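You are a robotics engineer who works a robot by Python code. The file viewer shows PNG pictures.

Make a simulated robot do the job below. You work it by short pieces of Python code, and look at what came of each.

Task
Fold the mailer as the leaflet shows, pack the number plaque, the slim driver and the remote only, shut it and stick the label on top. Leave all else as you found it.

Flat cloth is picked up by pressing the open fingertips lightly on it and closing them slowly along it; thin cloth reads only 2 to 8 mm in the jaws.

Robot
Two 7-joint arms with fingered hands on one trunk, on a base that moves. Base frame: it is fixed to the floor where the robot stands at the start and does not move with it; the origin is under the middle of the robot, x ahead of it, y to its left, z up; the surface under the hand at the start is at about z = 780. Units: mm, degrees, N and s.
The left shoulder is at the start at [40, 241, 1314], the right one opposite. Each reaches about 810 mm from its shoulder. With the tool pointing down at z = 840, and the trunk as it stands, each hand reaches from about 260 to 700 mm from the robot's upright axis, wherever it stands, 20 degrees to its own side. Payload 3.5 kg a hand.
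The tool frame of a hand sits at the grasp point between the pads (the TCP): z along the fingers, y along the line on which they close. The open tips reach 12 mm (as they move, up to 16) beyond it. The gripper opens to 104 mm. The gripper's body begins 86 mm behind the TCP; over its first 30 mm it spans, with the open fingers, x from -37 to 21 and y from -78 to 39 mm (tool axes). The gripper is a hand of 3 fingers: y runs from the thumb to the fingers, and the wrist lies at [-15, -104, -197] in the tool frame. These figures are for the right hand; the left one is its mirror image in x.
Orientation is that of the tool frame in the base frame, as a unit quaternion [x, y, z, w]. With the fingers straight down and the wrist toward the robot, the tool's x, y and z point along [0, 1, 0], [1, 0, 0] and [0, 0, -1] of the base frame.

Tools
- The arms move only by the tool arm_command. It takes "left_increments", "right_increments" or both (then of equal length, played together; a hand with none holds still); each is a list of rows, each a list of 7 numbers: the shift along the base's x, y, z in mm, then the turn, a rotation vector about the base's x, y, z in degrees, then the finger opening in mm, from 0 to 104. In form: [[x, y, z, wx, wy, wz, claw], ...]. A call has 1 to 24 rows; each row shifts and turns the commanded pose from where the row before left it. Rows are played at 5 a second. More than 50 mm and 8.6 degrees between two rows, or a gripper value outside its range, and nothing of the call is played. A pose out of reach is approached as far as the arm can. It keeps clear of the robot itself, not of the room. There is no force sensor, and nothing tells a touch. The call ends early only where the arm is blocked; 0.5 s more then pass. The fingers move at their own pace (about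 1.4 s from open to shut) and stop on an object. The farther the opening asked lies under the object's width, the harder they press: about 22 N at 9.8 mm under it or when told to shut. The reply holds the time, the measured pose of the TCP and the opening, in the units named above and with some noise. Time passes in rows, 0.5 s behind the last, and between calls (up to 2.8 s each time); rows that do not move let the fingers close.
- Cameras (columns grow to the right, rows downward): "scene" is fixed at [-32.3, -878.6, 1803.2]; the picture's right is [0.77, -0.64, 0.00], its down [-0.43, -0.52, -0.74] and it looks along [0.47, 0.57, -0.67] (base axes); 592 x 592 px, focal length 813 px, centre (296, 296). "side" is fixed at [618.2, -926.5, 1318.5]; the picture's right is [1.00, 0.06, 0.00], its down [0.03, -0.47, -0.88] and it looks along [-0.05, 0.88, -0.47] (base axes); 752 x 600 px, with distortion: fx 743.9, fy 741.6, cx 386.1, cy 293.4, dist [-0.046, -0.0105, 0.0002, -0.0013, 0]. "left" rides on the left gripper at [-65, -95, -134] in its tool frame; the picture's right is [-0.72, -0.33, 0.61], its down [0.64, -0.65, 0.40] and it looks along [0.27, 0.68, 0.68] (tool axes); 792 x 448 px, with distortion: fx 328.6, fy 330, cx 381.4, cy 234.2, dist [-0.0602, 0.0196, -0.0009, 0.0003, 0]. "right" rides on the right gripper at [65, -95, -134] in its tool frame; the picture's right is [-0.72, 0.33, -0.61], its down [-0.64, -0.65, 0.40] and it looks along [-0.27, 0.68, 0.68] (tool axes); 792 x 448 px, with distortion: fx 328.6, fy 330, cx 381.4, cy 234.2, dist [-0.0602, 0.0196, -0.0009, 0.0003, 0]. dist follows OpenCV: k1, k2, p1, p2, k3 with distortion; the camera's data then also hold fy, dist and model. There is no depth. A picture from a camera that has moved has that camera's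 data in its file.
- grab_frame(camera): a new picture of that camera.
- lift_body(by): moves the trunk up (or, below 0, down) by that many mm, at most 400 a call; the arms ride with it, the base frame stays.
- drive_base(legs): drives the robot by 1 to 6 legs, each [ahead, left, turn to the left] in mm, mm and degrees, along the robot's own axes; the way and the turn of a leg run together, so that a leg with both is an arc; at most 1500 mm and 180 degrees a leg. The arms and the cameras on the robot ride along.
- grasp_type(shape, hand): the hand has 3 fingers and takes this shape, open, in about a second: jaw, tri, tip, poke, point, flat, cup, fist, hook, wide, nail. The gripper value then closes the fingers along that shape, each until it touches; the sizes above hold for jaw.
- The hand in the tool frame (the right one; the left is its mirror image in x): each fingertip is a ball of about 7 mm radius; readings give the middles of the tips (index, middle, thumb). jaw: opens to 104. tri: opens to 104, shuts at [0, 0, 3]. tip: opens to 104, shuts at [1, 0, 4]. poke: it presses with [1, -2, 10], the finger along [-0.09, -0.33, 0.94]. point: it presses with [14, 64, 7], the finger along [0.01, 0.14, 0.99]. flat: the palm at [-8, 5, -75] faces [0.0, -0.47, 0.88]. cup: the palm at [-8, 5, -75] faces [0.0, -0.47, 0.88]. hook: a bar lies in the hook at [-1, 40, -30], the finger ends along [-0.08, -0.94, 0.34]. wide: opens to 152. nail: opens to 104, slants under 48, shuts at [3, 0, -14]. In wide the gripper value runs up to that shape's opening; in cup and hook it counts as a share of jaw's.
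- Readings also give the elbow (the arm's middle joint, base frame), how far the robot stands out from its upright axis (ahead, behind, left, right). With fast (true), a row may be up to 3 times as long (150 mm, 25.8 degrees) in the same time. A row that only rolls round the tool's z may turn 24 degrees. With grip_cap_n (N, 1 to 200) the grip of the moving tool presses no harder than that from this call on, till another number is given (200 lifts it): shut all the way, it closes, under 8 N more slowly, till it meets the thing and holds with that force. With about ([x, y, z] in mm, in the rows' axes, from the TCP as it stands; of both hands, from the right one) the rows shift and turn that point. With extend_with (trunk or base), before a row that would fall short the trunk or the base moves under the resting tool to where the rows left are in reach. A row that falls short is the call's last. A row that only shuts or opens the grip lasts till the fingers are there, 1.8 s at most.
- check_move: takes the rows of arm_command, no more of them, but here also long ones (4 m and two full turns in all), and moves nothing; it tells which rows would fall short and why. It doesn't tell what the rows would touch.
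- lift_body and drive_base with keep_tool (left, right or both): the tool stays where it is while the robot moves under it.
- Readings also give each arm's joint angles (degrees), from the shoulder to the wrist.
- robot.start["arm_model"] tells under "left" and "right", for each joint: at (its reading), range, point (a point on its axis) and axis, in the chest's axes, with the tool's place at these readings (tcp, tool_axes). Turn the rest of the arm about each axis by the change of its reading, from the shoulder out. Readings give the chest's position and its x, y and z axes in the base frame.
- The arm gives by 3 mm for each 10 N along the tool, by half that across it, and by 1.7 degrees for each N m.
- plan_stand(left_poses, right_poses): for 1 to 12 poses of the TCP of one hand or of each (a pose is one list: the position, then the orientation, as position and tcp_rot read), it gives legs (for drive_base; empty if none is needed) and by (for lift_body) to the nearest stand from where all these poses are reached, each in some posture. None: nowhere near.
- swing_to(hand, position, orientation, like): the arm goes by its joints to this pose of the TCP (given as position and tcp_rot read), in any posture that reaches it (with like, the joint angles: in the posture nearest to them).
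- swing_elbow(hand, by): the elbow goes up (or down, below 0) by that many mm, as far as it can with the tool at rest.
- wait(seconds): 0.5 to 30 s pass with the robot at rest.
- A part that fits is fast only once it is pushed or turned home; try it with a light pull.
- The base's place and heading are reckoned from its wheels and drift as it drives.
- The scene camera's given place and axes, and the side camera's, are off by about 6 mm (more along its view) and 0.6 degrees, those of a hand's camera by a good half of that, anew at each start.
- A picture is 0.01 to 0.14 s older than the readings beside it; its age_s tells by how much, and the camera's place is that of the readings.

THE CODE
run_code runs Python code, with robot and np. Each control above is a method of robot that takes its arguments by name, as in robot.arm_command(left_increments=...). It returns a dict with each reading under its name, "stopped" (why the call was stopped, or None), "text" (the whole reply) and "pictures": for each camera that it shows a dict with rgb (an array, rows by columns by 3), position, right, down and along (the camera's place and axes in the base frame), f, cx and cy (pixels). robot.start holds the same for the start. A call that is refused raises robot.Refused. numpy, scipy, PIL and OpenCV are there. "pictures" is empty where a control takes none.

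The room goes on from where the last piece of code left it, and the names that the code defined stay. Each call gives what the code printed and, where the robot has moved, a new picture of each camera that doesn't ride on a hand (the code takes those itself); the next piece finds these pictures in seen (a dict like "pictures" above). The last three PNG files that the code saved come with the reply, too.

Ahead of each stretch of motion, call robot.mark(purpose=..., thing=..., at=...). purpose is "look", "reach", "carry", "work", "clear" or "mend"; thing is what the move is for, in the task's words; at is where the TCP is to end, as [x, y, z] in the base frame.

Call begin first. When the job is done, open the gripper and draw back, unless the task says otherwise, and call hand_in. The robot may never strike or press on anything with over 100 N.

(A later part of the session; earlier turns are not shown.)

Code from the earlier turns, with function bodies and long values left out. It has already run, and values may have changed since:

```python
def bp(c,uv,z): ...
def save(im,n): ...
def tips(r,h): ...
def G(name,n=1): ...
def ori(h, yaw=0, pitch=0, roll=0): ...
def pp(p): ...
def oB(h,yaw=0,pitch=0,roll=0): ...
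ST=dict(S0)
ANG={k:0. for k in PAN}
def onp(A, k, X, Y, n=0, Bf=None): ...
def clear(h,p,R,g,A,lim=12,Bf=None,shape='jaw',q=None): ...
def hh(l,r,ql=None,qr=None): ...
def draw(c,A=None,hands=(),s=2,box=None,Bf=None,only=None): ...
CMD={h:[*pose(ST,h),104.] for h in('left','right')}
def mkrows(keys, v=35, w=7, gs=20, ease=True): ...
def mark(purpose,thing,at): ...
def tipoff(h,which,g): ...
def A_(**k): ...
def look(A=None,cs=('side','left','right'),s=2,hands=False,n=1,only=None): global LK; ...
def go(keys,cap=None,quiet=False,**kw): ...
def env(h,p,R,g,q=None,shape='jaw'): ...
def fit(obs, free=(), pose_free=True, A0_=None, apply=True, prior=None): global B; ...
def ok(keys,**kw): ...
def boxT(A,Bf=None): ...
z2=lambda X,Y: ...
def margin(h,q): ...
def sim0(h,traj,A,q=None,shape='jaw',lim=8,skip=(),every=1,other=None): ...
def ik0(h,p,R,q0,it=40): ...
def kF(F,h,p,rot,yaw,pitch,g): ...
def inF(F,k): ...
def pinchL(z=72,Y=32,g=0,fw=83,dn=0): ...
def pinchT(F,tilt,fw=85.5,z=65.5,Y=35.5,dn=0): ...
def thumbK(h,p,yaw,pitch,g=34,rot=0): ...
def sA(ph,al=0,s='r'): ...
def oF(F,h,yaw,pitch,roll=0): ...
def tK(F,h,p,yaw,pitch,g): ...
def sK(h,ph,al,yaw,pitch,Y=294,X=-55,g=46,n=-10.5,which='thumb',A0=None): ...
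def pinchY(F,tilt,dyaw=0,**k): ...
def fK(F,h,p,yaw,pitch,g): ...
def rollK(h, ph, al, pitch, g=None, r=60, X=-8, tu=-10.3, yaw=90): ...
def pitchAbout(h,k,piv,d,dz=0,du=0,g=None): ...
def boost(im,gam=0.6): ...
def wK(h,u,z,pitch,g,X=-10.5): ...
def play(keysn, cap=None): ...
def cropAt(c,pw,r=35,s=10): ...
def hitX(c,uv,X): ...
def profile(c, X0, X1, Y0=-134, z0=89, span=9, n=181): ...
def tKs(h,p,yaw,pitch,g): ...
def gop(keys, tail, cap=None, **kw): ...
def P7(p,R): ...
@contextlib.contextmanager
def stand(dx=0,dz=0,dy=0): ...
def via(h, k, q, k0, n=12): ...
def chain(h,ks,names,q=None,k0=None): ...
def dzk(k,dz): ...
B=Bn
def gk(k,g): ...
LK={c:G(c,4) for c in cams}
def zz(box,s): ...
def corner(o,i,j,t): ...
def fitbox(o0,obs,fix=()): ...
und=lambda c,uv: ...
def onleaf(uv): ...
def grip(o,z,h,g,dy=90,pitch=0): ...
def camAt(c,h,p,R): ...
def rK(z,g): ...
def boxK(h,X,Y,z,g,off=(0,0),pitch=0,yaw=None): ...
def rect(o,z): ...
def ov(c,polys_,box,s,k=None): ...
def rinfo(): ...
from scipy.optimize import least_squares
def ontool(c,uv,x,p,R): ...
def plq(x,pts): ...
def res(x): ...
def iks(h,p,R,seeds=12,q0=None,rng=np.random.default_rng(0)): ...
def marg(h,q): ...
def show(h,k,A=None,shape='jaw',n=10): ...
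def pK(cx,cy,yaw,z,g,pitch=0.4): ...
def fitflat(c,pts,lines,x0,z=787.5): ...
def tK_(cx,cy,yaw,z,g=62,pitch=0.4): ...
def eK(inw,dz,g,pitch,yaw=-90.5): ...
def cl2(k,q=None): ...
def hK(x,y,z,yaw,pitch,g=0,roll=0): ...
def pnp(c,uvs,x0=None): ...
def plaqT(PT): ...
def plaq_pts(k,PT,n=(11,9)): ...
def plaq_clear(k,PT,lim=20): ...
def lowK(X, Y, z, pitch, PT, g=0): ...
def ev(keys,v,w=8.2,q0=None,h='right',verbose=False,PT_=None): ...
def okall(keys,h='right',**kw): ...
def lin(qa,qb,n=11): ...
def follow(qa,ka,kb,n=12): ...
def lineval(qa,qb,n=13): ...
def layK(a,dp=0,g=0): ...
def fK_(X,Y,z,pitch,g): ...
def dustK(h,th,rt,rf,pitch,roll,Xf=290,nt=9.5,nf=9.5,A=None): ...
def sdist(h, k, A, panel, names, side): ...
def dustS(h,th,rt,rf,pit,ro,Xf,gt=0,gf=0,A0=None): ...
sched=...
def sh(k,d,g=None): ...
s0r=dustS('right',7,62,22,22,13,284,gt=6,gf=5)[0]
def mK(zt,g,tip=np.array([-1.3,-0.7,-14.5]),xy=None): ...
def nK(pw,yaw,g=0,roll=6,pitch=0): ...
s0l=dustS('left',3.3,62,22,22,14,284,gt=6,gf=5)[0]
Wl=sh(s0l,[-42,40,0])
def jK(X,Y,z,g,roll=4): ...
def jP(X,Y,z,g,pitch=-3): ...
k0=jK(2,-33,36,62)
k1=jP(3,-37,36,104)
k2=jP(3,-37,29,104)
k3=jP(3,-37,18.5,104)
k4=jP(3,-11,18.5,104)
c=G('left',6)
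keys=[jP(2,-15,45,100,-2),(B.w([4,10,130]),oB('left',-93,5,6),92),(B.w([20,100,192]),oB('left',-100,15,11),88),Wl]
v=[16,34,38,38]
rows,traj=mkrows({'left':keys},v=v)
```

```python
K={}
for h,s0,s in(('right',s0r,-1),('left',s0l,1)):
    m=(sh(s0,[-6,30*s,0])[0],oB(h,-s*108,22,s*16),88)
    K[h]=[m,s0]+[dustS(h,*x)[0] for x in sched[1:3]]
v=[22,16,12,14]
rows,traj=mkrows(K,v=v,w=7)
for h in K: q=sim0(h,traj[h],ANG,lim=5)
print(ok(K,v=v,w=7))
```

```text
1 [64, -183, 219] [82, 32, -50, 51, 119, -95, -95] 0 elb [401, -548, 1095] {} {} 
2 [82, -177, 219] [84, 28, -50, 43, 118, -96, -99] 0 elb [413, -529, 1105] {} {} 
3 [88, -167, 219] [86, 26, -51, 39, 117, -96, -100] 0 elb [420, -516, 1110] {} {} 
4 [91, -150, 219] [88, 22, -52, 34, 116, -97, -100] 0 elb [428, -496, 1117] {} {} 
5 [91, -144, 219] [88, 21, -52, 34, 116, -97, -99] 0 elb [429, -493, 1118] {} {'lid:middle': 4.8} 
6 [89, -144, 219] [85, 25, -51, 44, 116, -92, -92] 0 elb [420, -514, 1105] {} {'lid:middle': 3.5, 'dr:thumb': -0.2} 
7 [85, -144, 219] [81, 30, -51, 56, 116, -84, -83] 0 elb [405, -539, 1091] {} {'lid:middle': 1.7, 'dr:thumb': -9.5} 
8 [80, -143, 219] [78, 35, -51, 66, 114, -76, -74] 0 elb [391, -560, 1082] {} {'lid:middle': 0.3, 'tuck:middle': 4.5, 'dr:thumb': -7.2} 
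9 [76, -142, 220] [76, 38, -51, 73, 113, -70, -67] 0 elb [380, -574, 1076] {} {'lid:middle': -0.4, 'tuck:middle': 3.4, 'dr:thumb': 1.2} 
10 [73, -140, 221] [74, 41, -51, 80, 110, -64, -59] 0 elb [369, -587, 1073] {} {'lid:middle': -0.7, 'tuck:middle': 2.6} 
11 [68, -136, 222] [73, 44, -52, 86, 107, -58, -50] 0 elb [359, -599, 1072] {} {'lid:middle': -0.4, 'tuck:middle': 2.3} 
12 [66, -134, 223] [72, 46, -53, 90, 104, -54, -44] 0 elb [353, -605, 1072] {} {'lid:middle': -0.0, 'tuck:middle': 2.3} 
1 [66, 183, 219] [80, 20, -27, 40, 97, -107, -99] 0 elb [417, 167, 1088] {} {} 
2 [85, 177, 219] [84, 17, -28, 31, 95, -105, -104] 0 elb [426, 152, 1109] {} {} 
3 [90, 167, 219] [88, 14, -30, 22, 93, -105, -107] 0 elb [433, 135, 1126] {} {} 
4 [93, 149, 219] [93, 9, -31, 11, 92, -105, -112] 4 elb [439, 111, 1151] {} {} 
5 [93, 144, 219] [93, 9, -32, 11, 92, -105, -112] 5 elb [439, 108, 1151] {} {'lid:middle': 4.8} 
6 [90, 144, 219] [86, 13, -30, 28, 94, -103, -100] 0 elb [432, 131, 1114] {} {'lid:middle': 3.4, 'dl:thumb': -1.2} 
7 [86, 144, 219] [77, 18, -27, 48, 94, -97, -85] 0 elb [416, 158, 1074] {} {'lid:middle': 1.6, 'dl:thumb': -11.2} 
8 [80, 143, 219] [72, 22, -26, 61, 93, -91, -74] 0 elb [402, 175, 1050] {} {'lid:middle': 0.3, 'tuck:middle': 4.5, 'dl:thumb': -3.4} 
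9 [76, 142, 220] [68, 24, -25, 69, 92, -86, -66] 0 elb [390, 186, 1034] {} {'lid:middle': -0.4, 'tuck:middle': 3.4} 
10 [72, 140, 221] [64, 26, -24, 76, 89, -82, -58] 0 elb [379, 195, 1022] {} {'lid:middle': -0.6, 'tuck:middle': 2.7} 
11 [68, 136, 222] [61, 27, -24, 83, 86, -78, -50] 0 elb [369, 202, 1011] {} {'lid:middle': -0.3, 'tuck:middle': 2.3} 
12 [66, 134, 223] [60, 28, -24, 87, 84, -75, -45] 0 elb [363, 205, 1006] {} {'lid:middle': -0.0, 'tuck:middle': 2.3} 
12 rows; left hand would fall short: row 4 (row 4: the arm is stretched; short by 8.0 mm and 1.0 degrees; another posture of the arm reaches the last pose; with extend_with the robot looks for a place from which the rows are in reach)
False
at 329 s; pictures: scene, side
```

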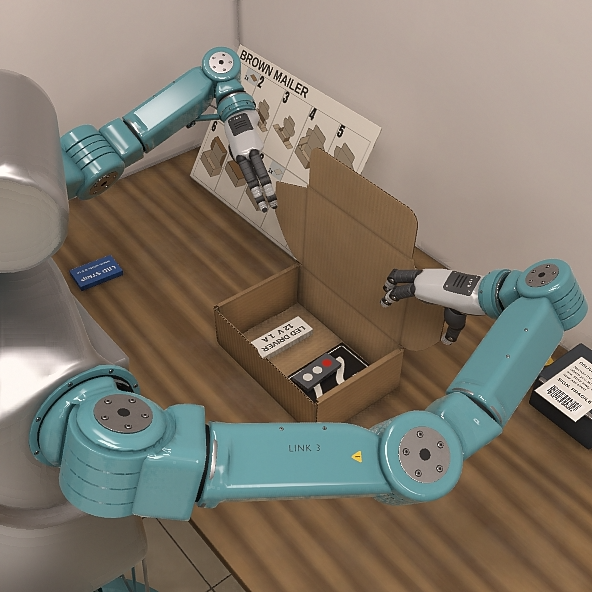

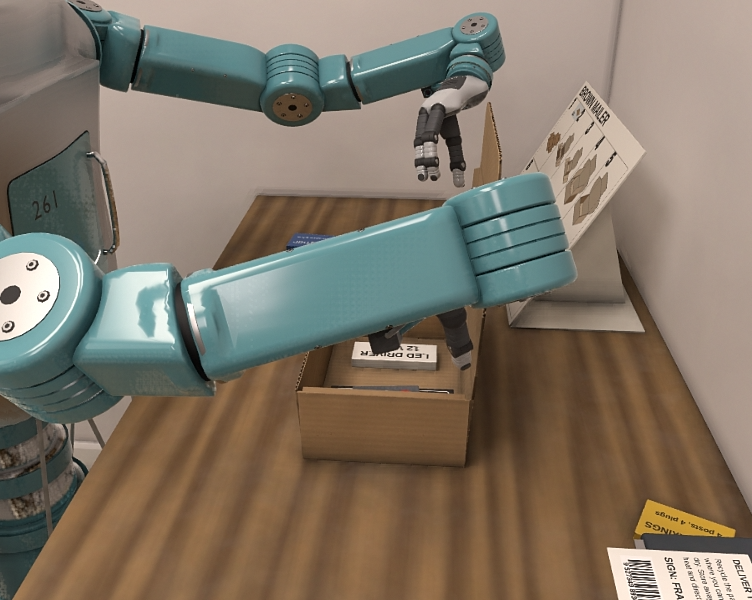

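```python
for h,dn in(('left',3.3),('right',7)):
  for pit,ro,Xf,rt,rf in[(22,14,284,62,22),(22,17,292,62,22),(18,17,294,62,24),(22,20,298,62,22),(18,20,298,64,24),(15,18,298,64,26)]:
    k,yaw,nt,nf=dustS(h,dn,rt,rf,pit,ro,Xf,gt=4,gf=2); q,e=ik0(h,k[0],k[1],ST[h+'_joint angles'],it=100)
    print(h,(pit,ro,Xf,rt,rf),round(yaw),round(nt),round(nf),np.round(q).astype(int).tolist(),round(e),clear(h,*k,ANG,lim=8,q=q),'thumb z',round(B.l(k[0]+k[1]@tipoff(h,'thumb',k[2]))[2]))
```

```text
left (22, 14, 284, 62, 22) -110 22 17 [93, 9, -31, 11, 92, -104, -111] 1 {'lid:middle': 2.0, 'tuck:middle': 6.4, 'dl:thumb': 4.0} thumb z 198
left (22, 17, 292, 62, 22) -108 21 17 [85, 14, -28, 32, 94, -102, -101] 0 {'lid:middle': 2.0, 'tuck:middle': 6.1, 'dl:thumb': 4.0} thumb z 206
left (18, 17, 294, 62, 24) -109 22 17 [84, 15, -30, 37, 92, -101, -99] 0 {'lid:middle': 2.0, 'tuck:middle': 7.1, 'dl:thumb': 4.0} thumb z 208
left (22, 20, 298, 62, 22) -107 21 17 [81, 17, -27, 42, 95, -99, -98] 0 {'lid:middle': 2.0, 'tuck:middle': 5.2, 'dl:thumb': 4.0} thumb z 212
left (18, 20, 298, 64, 24) -108 21 17 [80, 17, -28, 46, 93, -99, -96] 0 {'lid:middle': 2.0, 'tuck:middle': 7.3, 'dl:thumb': 4.0} thumb z 212
left (15, 18, 298, 64, 26) -109 21 17 [82, 16, -30, 44, 91, -99, -95] 0 {'lid:middle': 2.0, 'tuck:middle': 7.6, 'dl:thumb': 4.0} thumb z 212
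right (22, 14, 284, 62, 22) 105 22 17 [85, 24, -51, 41, 116, -93, -96] 0 {'lid:middle': 2.0, 'tuck:middle': 6.6, 'dr:thumb': 4.0} thumb z 198
right (22, 17, 292, 62, 22) 104 21 17 [83, 27, -50, 49, 116, -89, -94] 0 {'lid:middle': 2.0, 'tuck:middle': 6.2, 'dr:thumb': 4.0} thumb z 206
right (18, 17, 294, 62, 24) 105 21 17 [84, 28, -52, 51, 114, -88, -92] 0 {'lid:middle': 2.0, 'tuck:middle': 7.1, 'dr:thumb': 4.0} thumb z 208
right (22, 20, 298, 62, 22) 102 21 17 [82, 30, -49, 55, 116, -85, -93] 0 {'lid:middle': 2.0, 'tuck:middle': 5.2, 'dr:thumb': 4.0} thumb z 212
right (18, 20, 298, 64, 24) 103 21 17 [82, 30, -51, 57, 114, -84, -91] 0 {'lid:middle': 2.0, 'tuck:middle': 7.3, 'dr:thumb': 4.0} thumb z 212
right (15, 18, 298, 64, 26) 104 21 17 [84, 29, -52, 56, 112, -86, -89] 0 {'lid:middle': 2.0, 'tuck:middle': 7.6, 'dr:thumb': 4.0} thumb z 212
at 329 s; pictures: none, as the robot has not moved
```

```python
sched=[(25,62,23,21,12,290),(50,61,25,24,6,288),(75,60,30,26,3,288),(100,59,36,28,0,289),(118,58,40,30,0,290),(129,58,42,31,0,290)]
K={}
for h,dn,s in(('right',7,-1),('left',3.3,1)):
    s0=dustS(h,dn,62,23,19,17.5,292,gt=4,gf=2)[0]
    m=(sh(s0,[-3,30*s,-1])[0],s0[1],s0[2]+3)
    K[h]=[m,s0]+[dustS(h,*x)[0] for x in sched[:2]]
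v=[22,16,12,14]
rows,traj=mkrows(K,v=v,w=7)
for h in K: print([clear(h,*k,ANG,lim=4) for k in traj[h][:6]])
if ok(K,v=v,w=7):
    mark('work','dust flaps',dustS('right',*sched[-1])[0][0]); go(K,v=v,w=7)
    look(A_(dl=50,dr=50),('left','right','scene'),n=2,only=('lid','tuck','dl','dr','bw'))
```

```text
[{}, {}, {}, {'lid:middle': 2.3}, {'lid:middle': 1.8, 'dr:thumb': 2.7}, {'lid:middle': 1.1, 'dr:thumb': -5.2}]
[{}, {}, {}, {'lid:middle': 2.4}, {'lid:middle': 1.8, 'dl:thumb': 2.6}, {'lid:middle': 1.0, 'dl:thumb': -7.1}]
t 331.7 11 rows
left: box [64.6, 134.3, 223.1] err [-1.1, 0.8, -0.7] rot [-0.2, 0.2, -0.3] g 66.0 q [60, 28, -24, 87, 85, -76, -44] tips [[70.8, 94.9, 235.3], [84.8, 101.8, 237.1], [56.0, 169.4, 203.6]]
right: box [65.0, -134.8, 224.9] err [-0.7, -1.2, 1.1] rot [0.2, -0.1, 0.4] g 68.6 q [74, 46, -55, 90, 105, -53, -44] tips [[70.7, -96.4, 237.6], [86.5, -102.6, 238.3], [56.5, -170.9, 205.6]]
at 332 s; pictures: scene, side, a.png, b.png, c.png
```

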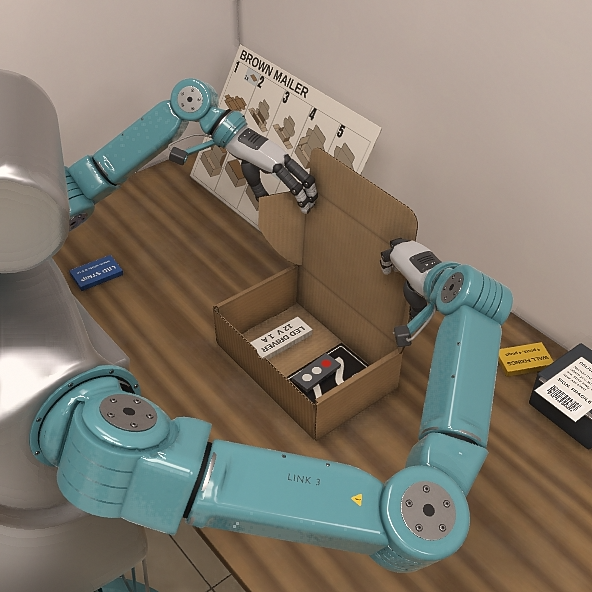

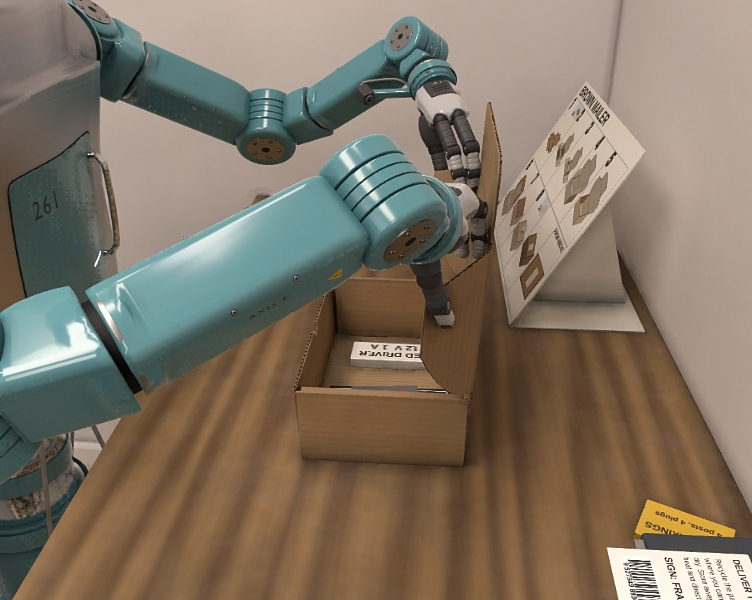

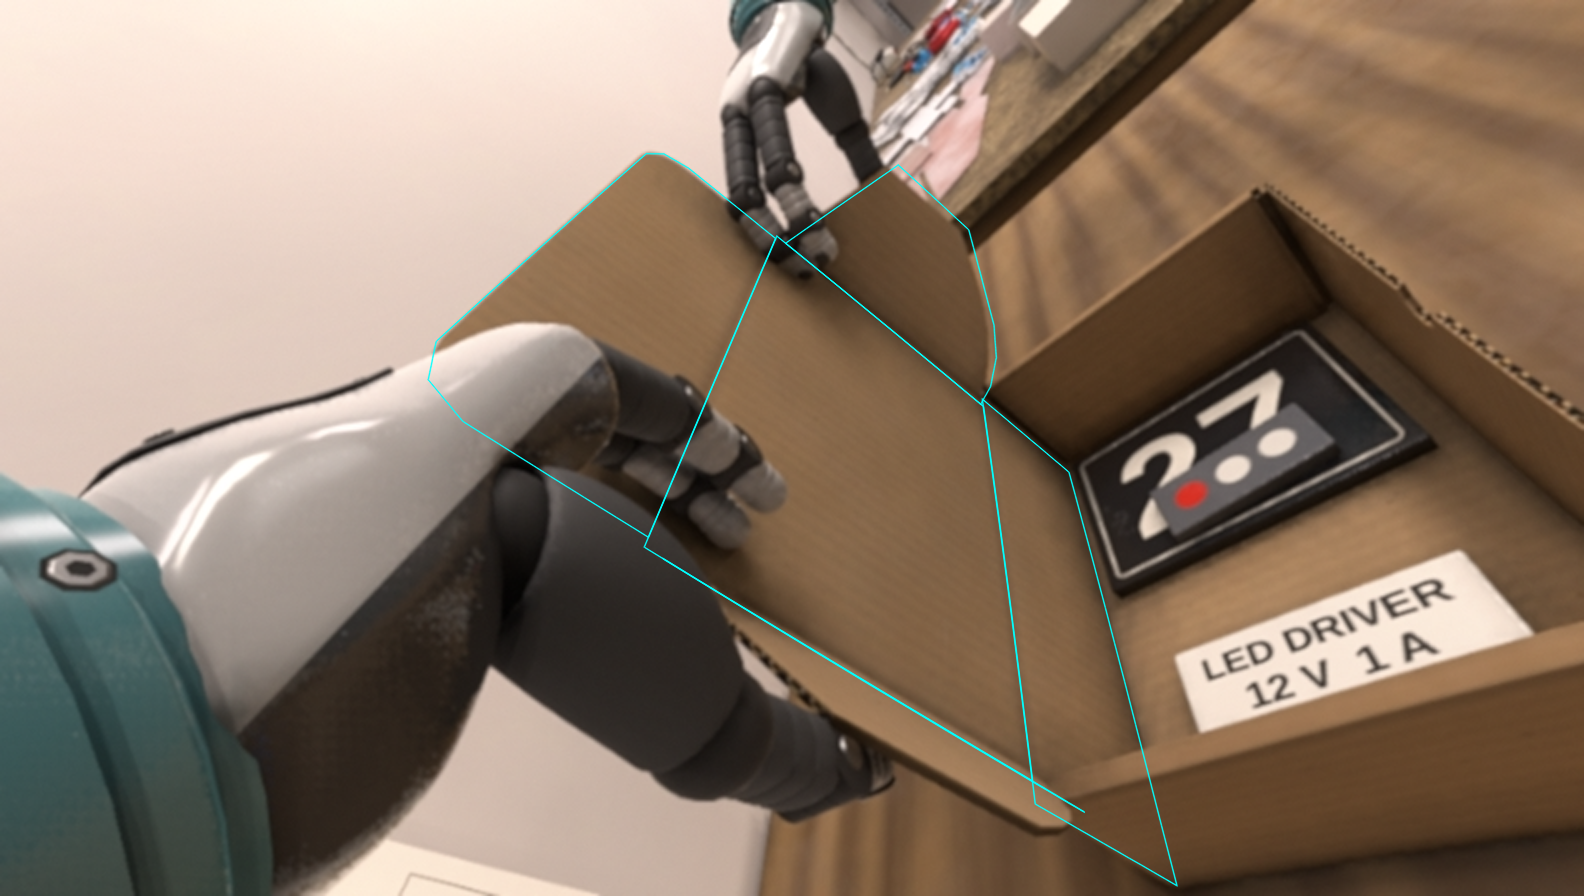

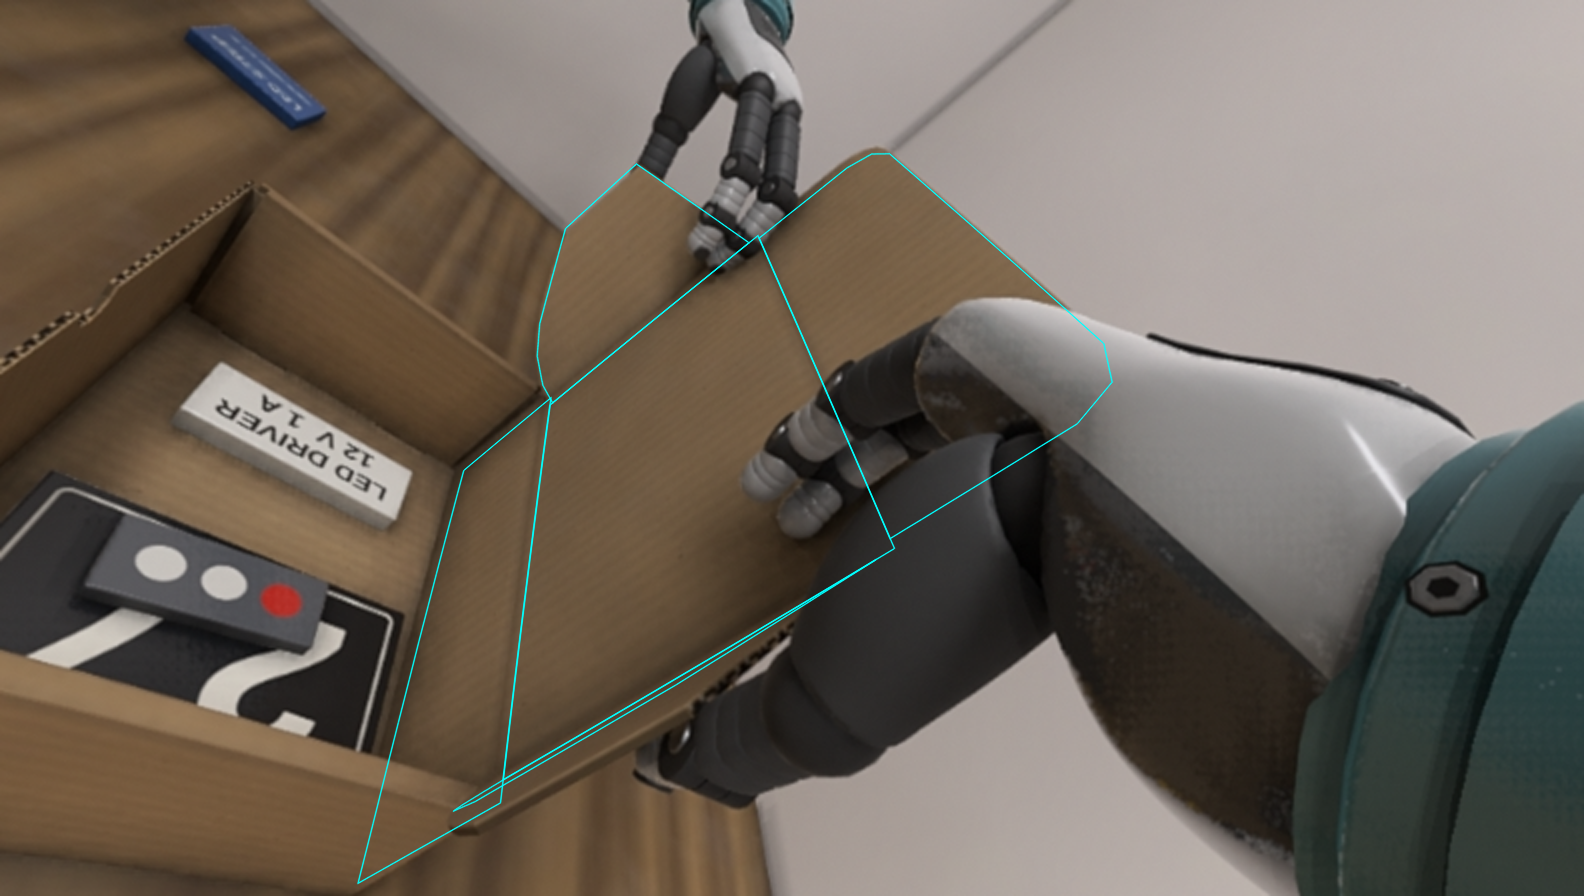

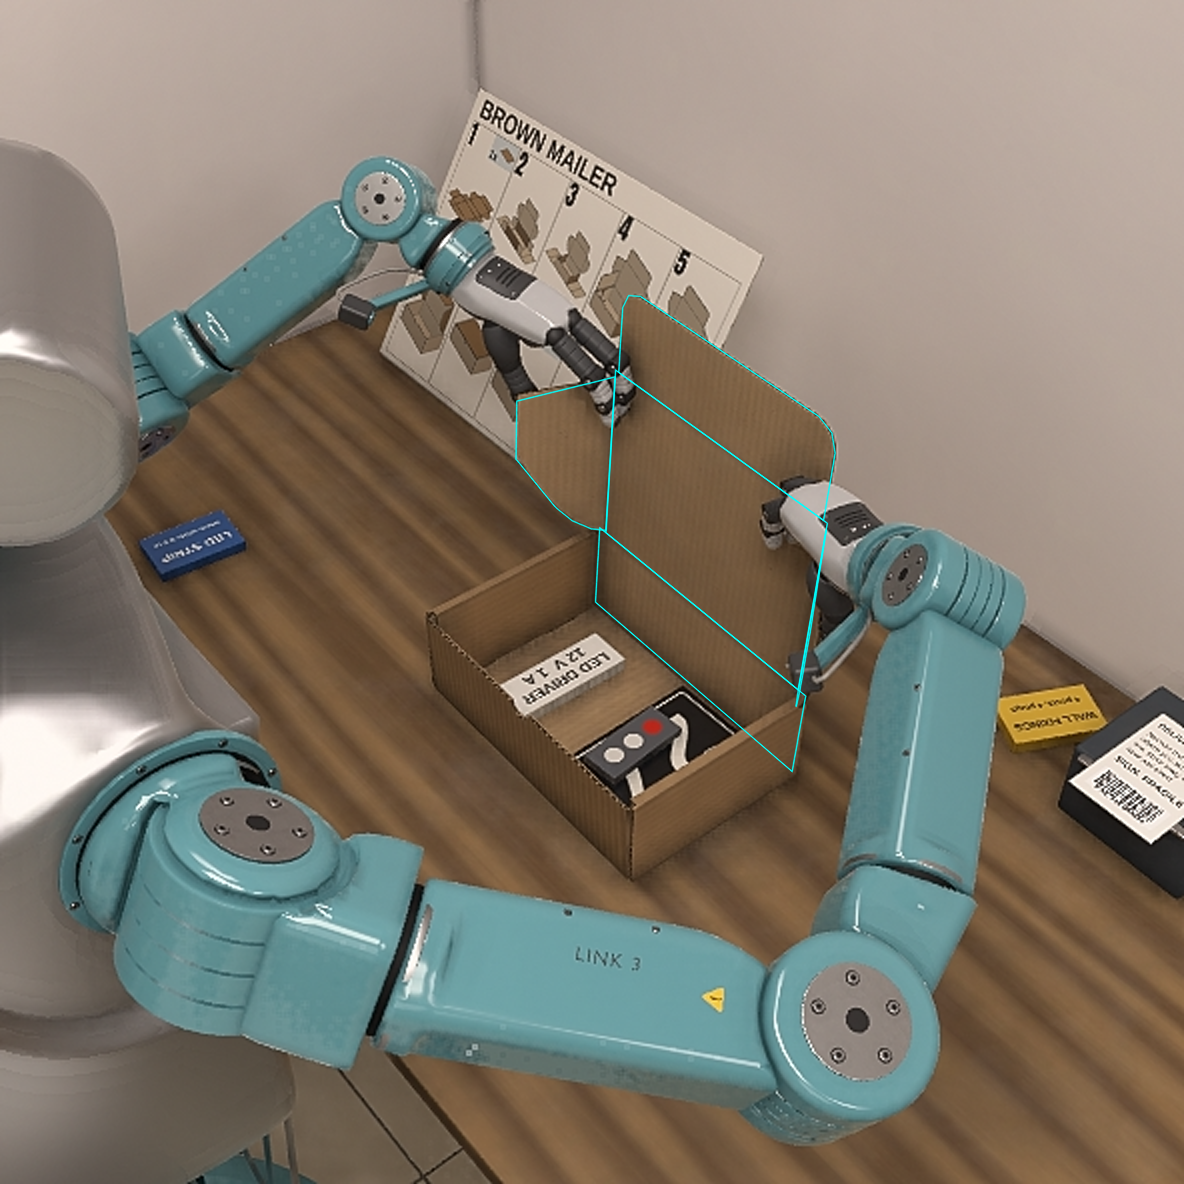

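```python
K={h:[dustS(h,*x)[0] for x in sched[2:]] for h in('right','left')}
rows,traj=mkrows(K,v=12,w=6,gs=8)
for h in K: q=sim0(h,traj[h],ANG,lim=-50,every=3)
if ok(K,v=12,w=6,gs=8):
    go(K,v=12,w=6,gs=8)
    look(A_(dl=129,dr=129),('left','right','scene'),n=2,only=('lid','tuck','dl','dr','bw'))
```

```text
1 [64, -131, 224] [74, 48, -56, 94, 102, -49, -37] 0 elb [348, -613, 1077] {} {} 
4 [58, -115, 224] [74, 51, -61, 108, 71, -39, 5] 0 elb [336, -625, 1080] {} {} 
7 [59, -94, 224] [67, 45, -57, 118, 34, -52, 41] 0 elb [344, -602, 1047] {} {} 
9 [62, -86, 222] [64, 39, -56, 120, 20, -63, 51] 0 elb [354, -578, 1028] {} {} 
1 [64, 131, 224] [58, 29, -24, 90, 82, -73, -39] 0 elb [358, 210, 1001] {} {} 
4 [58, 115, 224] [52, 29, -25, 105, 62, -65, -12] 0 elb [338, 212, 978] {} {} 
7 [59, 94, 224] [47, 24, -27, 115, 34, -67, 12] 0 elb [329, 184, 951] {} {} 
9 [62, 86, 222] [45, 18, -29, 118, 18, -71, 21] 0 elb [327, 157, 937] {} {} 
t 334.1 9 rows
left: box [59.1, 86.5, 222.1] err [-2.7, 0.6, 0.3] rot [-0.3, 0.0, -0.1] g 30.1 q [44, 18, -29, 118, 18, -71, 20] tips [[76.1, 72.9, 229.4], [83.2, 88.9, 230.7], [40.3, 95.3, 206.4]]
right: box [61.4, -85.2, 223.7] err [-0.4, 0.8, 1.9] rot [0.3, -0.2, 0.3] g 28.6 q [64, 39, -56, 120, 20, -63, 51] tips [[78.5, -72.0, 231.2], [85.5, -87.2, 232.0], [43.4, -93.4, 207.8]]
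at 334 s; pictures: scene, side, a.png, b.png, c.png
```

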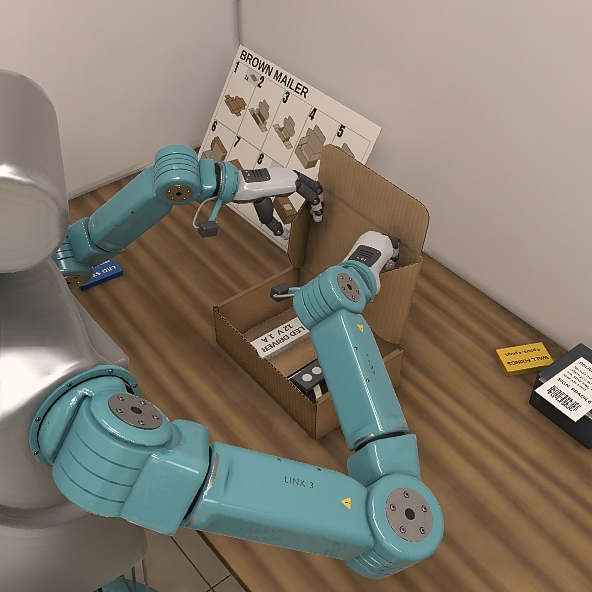

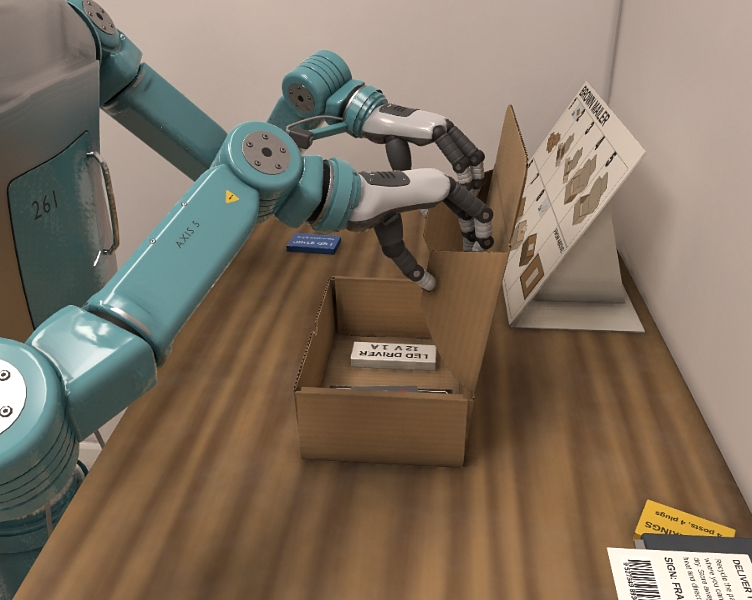

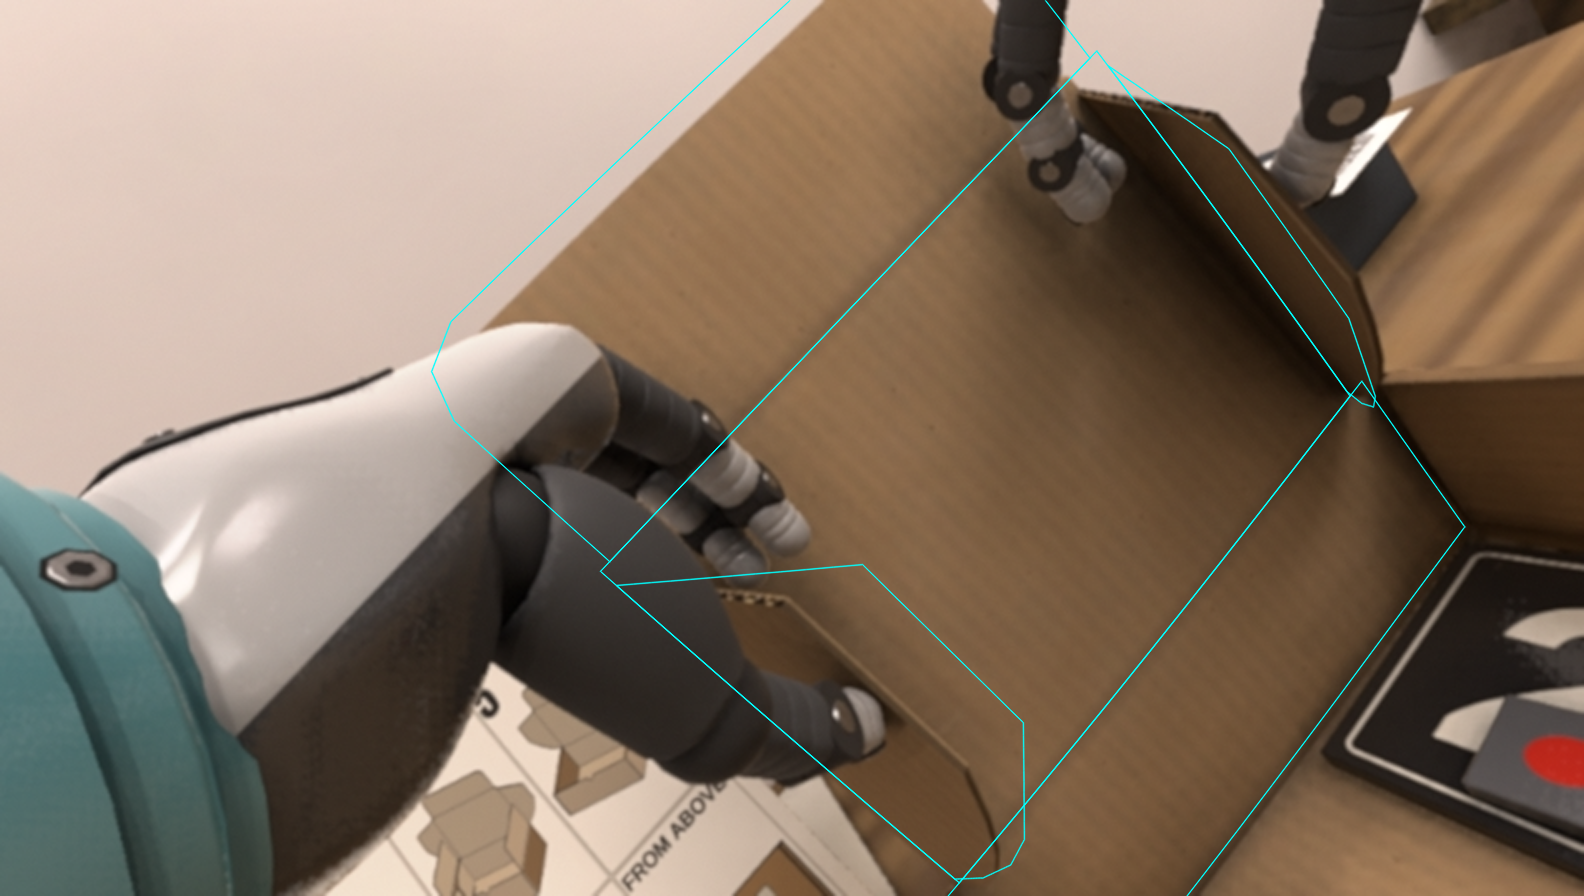

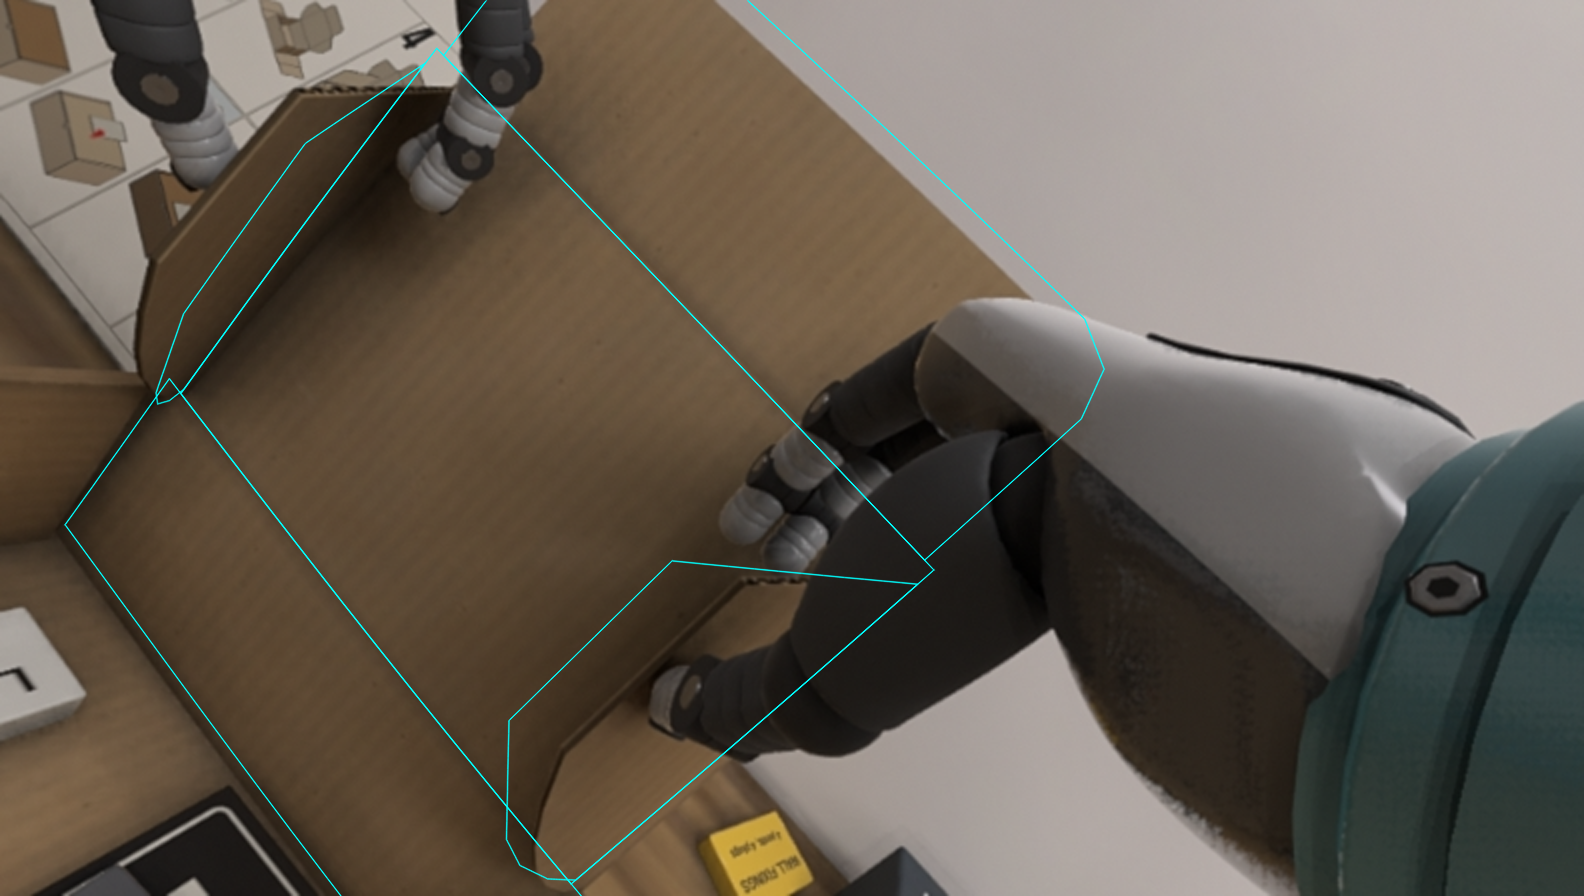

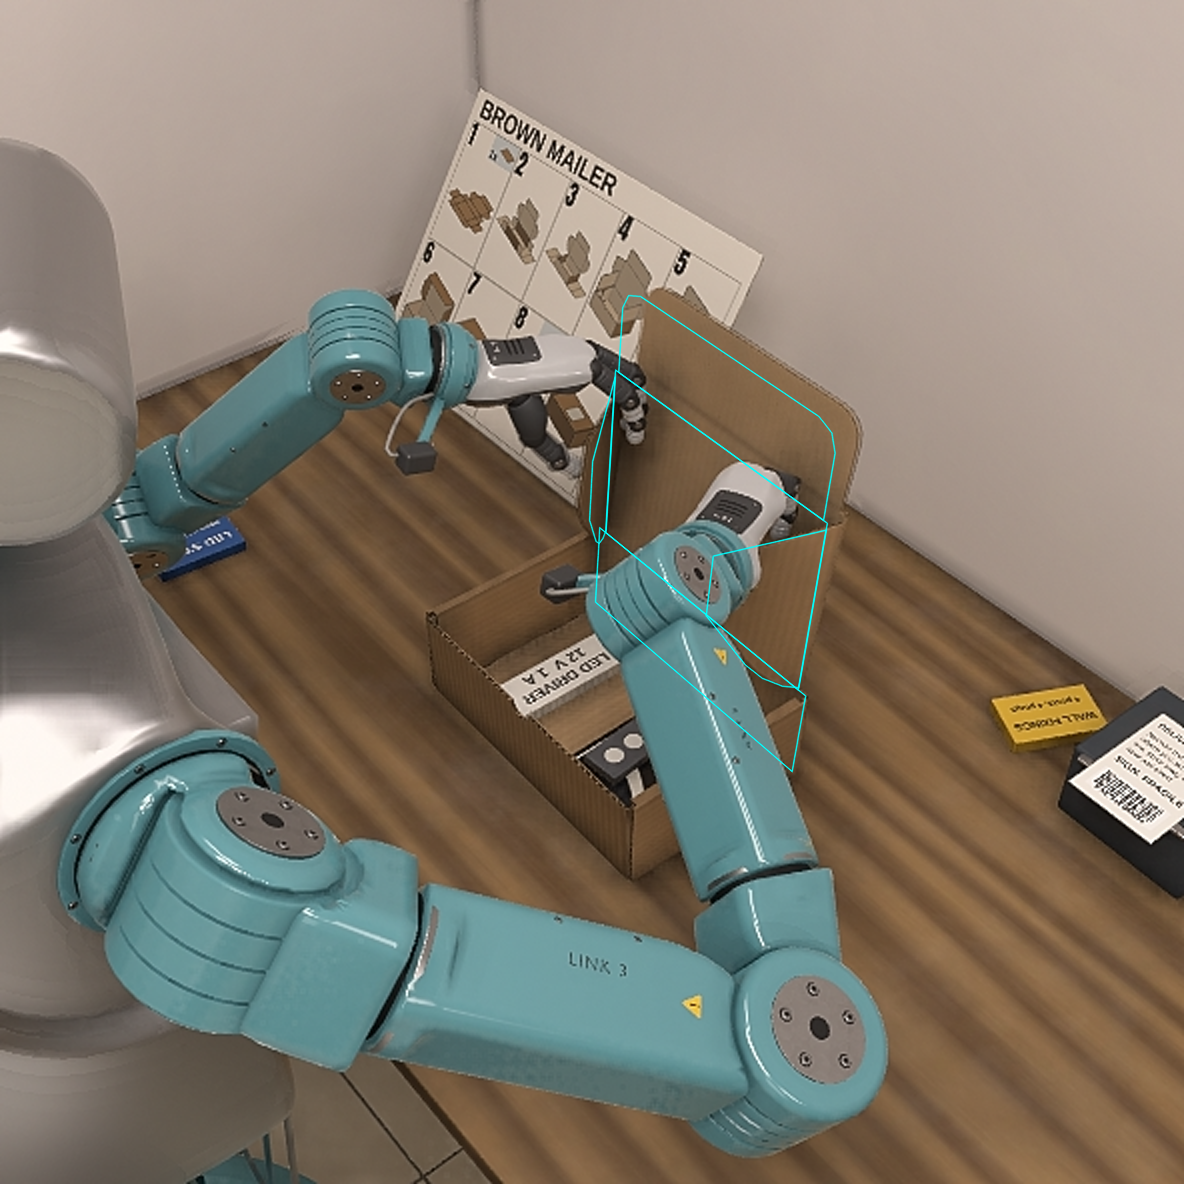

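```python
obs=[('left','dl',310,202,0,z2(790,597)),('left','dl',250,202,0,z2(968,768)),('left','dr',310,-202,0,z2(1217,114)),('left','dr',250,-202,0,z2(1358,275)),('left','dr',338,-122,0,z2(1080,93)),
     ('right','dr',310,-202,0,z2(742,579)),('right','dr',250,-202,0,z2(560,750)),('right','dl',310,202,0,z2(297,90)),('right','dl',250,202,0,z2(149,260)),
     ('scene','lid',344.5,-122,0,z2(846,520))]
_,Anow=fit(obs,free=('lid','dl','dr'),pose_free=False,A0_=A_(lid=-8,dl=115,dr=115),apply=False)
for h,nm in(('left','dl'),('right','dr')):
    T=boxT(Anow)[nm]; print(h,'tips in flap frame',pp((tips(ST,h)-T[:3,3])@T[:3,:3]-[0,0,1.5]))
```

```text
pose [584.3, -169.9, -0.8] {'lid': -5.6, 'dl': 115.1, 'dr': 119.0} res [1.5, 2.8, 2.6, 1.8, 1.7, 5.1, 5.2, 1.6, 4.7, 2.8]
left tips in flap frame [[311.0, 173.4, 30.1], [313.3, 160.4, 18.5], [283.2, 193.1, -3.8]]
right tips in flap frame [[313.2, -174.0, 28.4], [315.0, -160.7, 18.4], [285.1, -191.1, -5.6]]
at 334 s; pictures: none, as the robot has not moved
```

```python
def dust2(h,th,lid,rt,rf,nt,nf,pitch=31,Xf=286):
    s=-1 if h=='right' else 1; nm='dr' if h=='right' else 'dl'; A=A_(lid=lid,**{nm:th})
    T=onp(A,nm,Xf,s*(122+rt),-nt); F=onp(A,nm,Xf+28,s*(122+rf),nf); d=F-T
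    def res(x):
        R=ori(h,x[0],pitch,0); return (R@(tipoff(h,'middle',x[1])-tipoff(h,'thumb',x[1])))[:2]-d[:2]
    x=least_squares(res,[-s*10,25]).x; R=ori(h,x[0],pitch,0)
    return (T-R@tipoff(h,'thumb',x[1]),R,float(x[1])),x[0]
K={}
for h,nt in(('left',4.8),('right',6.2)):
    k,yaw=dust2(h,129,-5.6,66,30,nt,10.5); K[h]=[k]; q,e=ik0(h,k[0],k[1],ST[h+'_joint angles'])
    print(h,pp(B.l(CMD[h][0])),'->',pp(B.l(k[0])),round(yaw),round(k[2]),np.round(q).astype(int).tolist(),env(h,*k,q=q),clear(h,*k,A_(lid=-5.6,dl=129,dr=129),lim=8,q=q))
print(hh(K['left'][0],K['right'][0]))
```

```text
left [61.8, 85.9, 221.8] -> [71.4, 84.1, 222.2] -1 32 [46, 7, -35, 115, -12, -84, 34] {} {'dl:thumb': -5.0, 'dl:middle': 1.0}
right [61.8, -85.9, 221.8] -> [70.8, -84.7, 222.5] 1 33 [64, 27, -59, 117, 2, -87, 62] {} {'dr:thumb': -3.6, 'dr:middle': 0.9}
(1.0, 'cam', 'cam')
at 334 s; pictures: none, as the robot has not moved
```

```python
def dust2(h,th,lid,rt,rf,nt,nf,pitch=31,Xf=286,roll=0):
    s=-1 if h=='right' else 1; nm='dr' if h=='right' else 'dl'; A=A_(lid=lid,**{nm:th})
    T=onp(A,nm,Xf,s*(122+rt),-nt); F=onp(A,nm,Xf+28,s*(122+rf),nf); d=F-T
    def res(x):
        R=ori(h,x[0],pitch,-s*roll); return (R@(tipoff(h,'middle',x[1])-tipoff(h,'thumb',x[1])))[:2]-d[:2]
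    x=least_squares(res,[-s*10,25]).x; R=ori(h,x[0],pitch,-s*roll)
    return (T-R@tipoff(h,'thumb',x[1]),R,float(x[1])),x[0]
for h,nt in(('left',4.8),('right',6.2)):
    k,yaw=dust2(h,129,-5.6,67,33,nt,11.5,roll=5); K[h]=[k]; q,e=ik0(h,k[0],k[1],ST[h+'_joint angles'])
    print(h,pp(B.l(CMD[h][0])),'->',pp(B.l(k[0])),round(yaw),round(k[2]),np.round(q).astype(int).tolist(),env(h,*k,q=q),clear(h,*k,A_(lid=-5.6,dl=129,dr=129),lim=8,q=q))
print(hh(K['left'][0],K['right'][0]))
```

```text
left [61.8, 85.9, 221.8] -> [69.6, 82.9, 221.7] -7 30 [44, 9, -31, 117, -3, -79, 33] {} {'dl:thumb': -5.0, 'dl:middle': 0.6}
right [61.8, -85.9, 221.8] -> [69.1, -83.5, 222.0] 7 31 [62, 31, -55, 119, 8, -78, 62] {} {'dr:thumb': -3.6, 'dr:middle': 0.8}
(44.4, 'cam', 'cam')
at 334 s; pictures: none, as the robot has not moved
```

```python
go(K,v=6,w=4)
look(A_(lid=-5.6,dl=129,dr=129),('left','right'),n=2,only=('lid','dl','dr'))
```

```text
t 336.1 6 rows
left: box [66.7, 83.3, 221.8] err [-3.0, 0.5, 0.1] rot [-0.1, 0.1, -0.3] g 28.7 q [45, 12, -34, 118, -1, -80, 36] tips [[86.8, 75.5, 229.5], [89.3, 92.9, 229.3], [48.2, 85.3, 206.9]]
right: box [69.0, -83.7, 220.7] err [-0.1, -0.3, -1.3] rot [0.2, 0.1, 0.0] g 31.3 q [62, 31, -56, 119, 8, -78, 63] tips [[90.4, -75.5, 229.8], [91.9, -92.5, 227.9], [51.4, -85.1, 206.6]]
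at 336 s; pictures: scene, side, a.png, b.png
```

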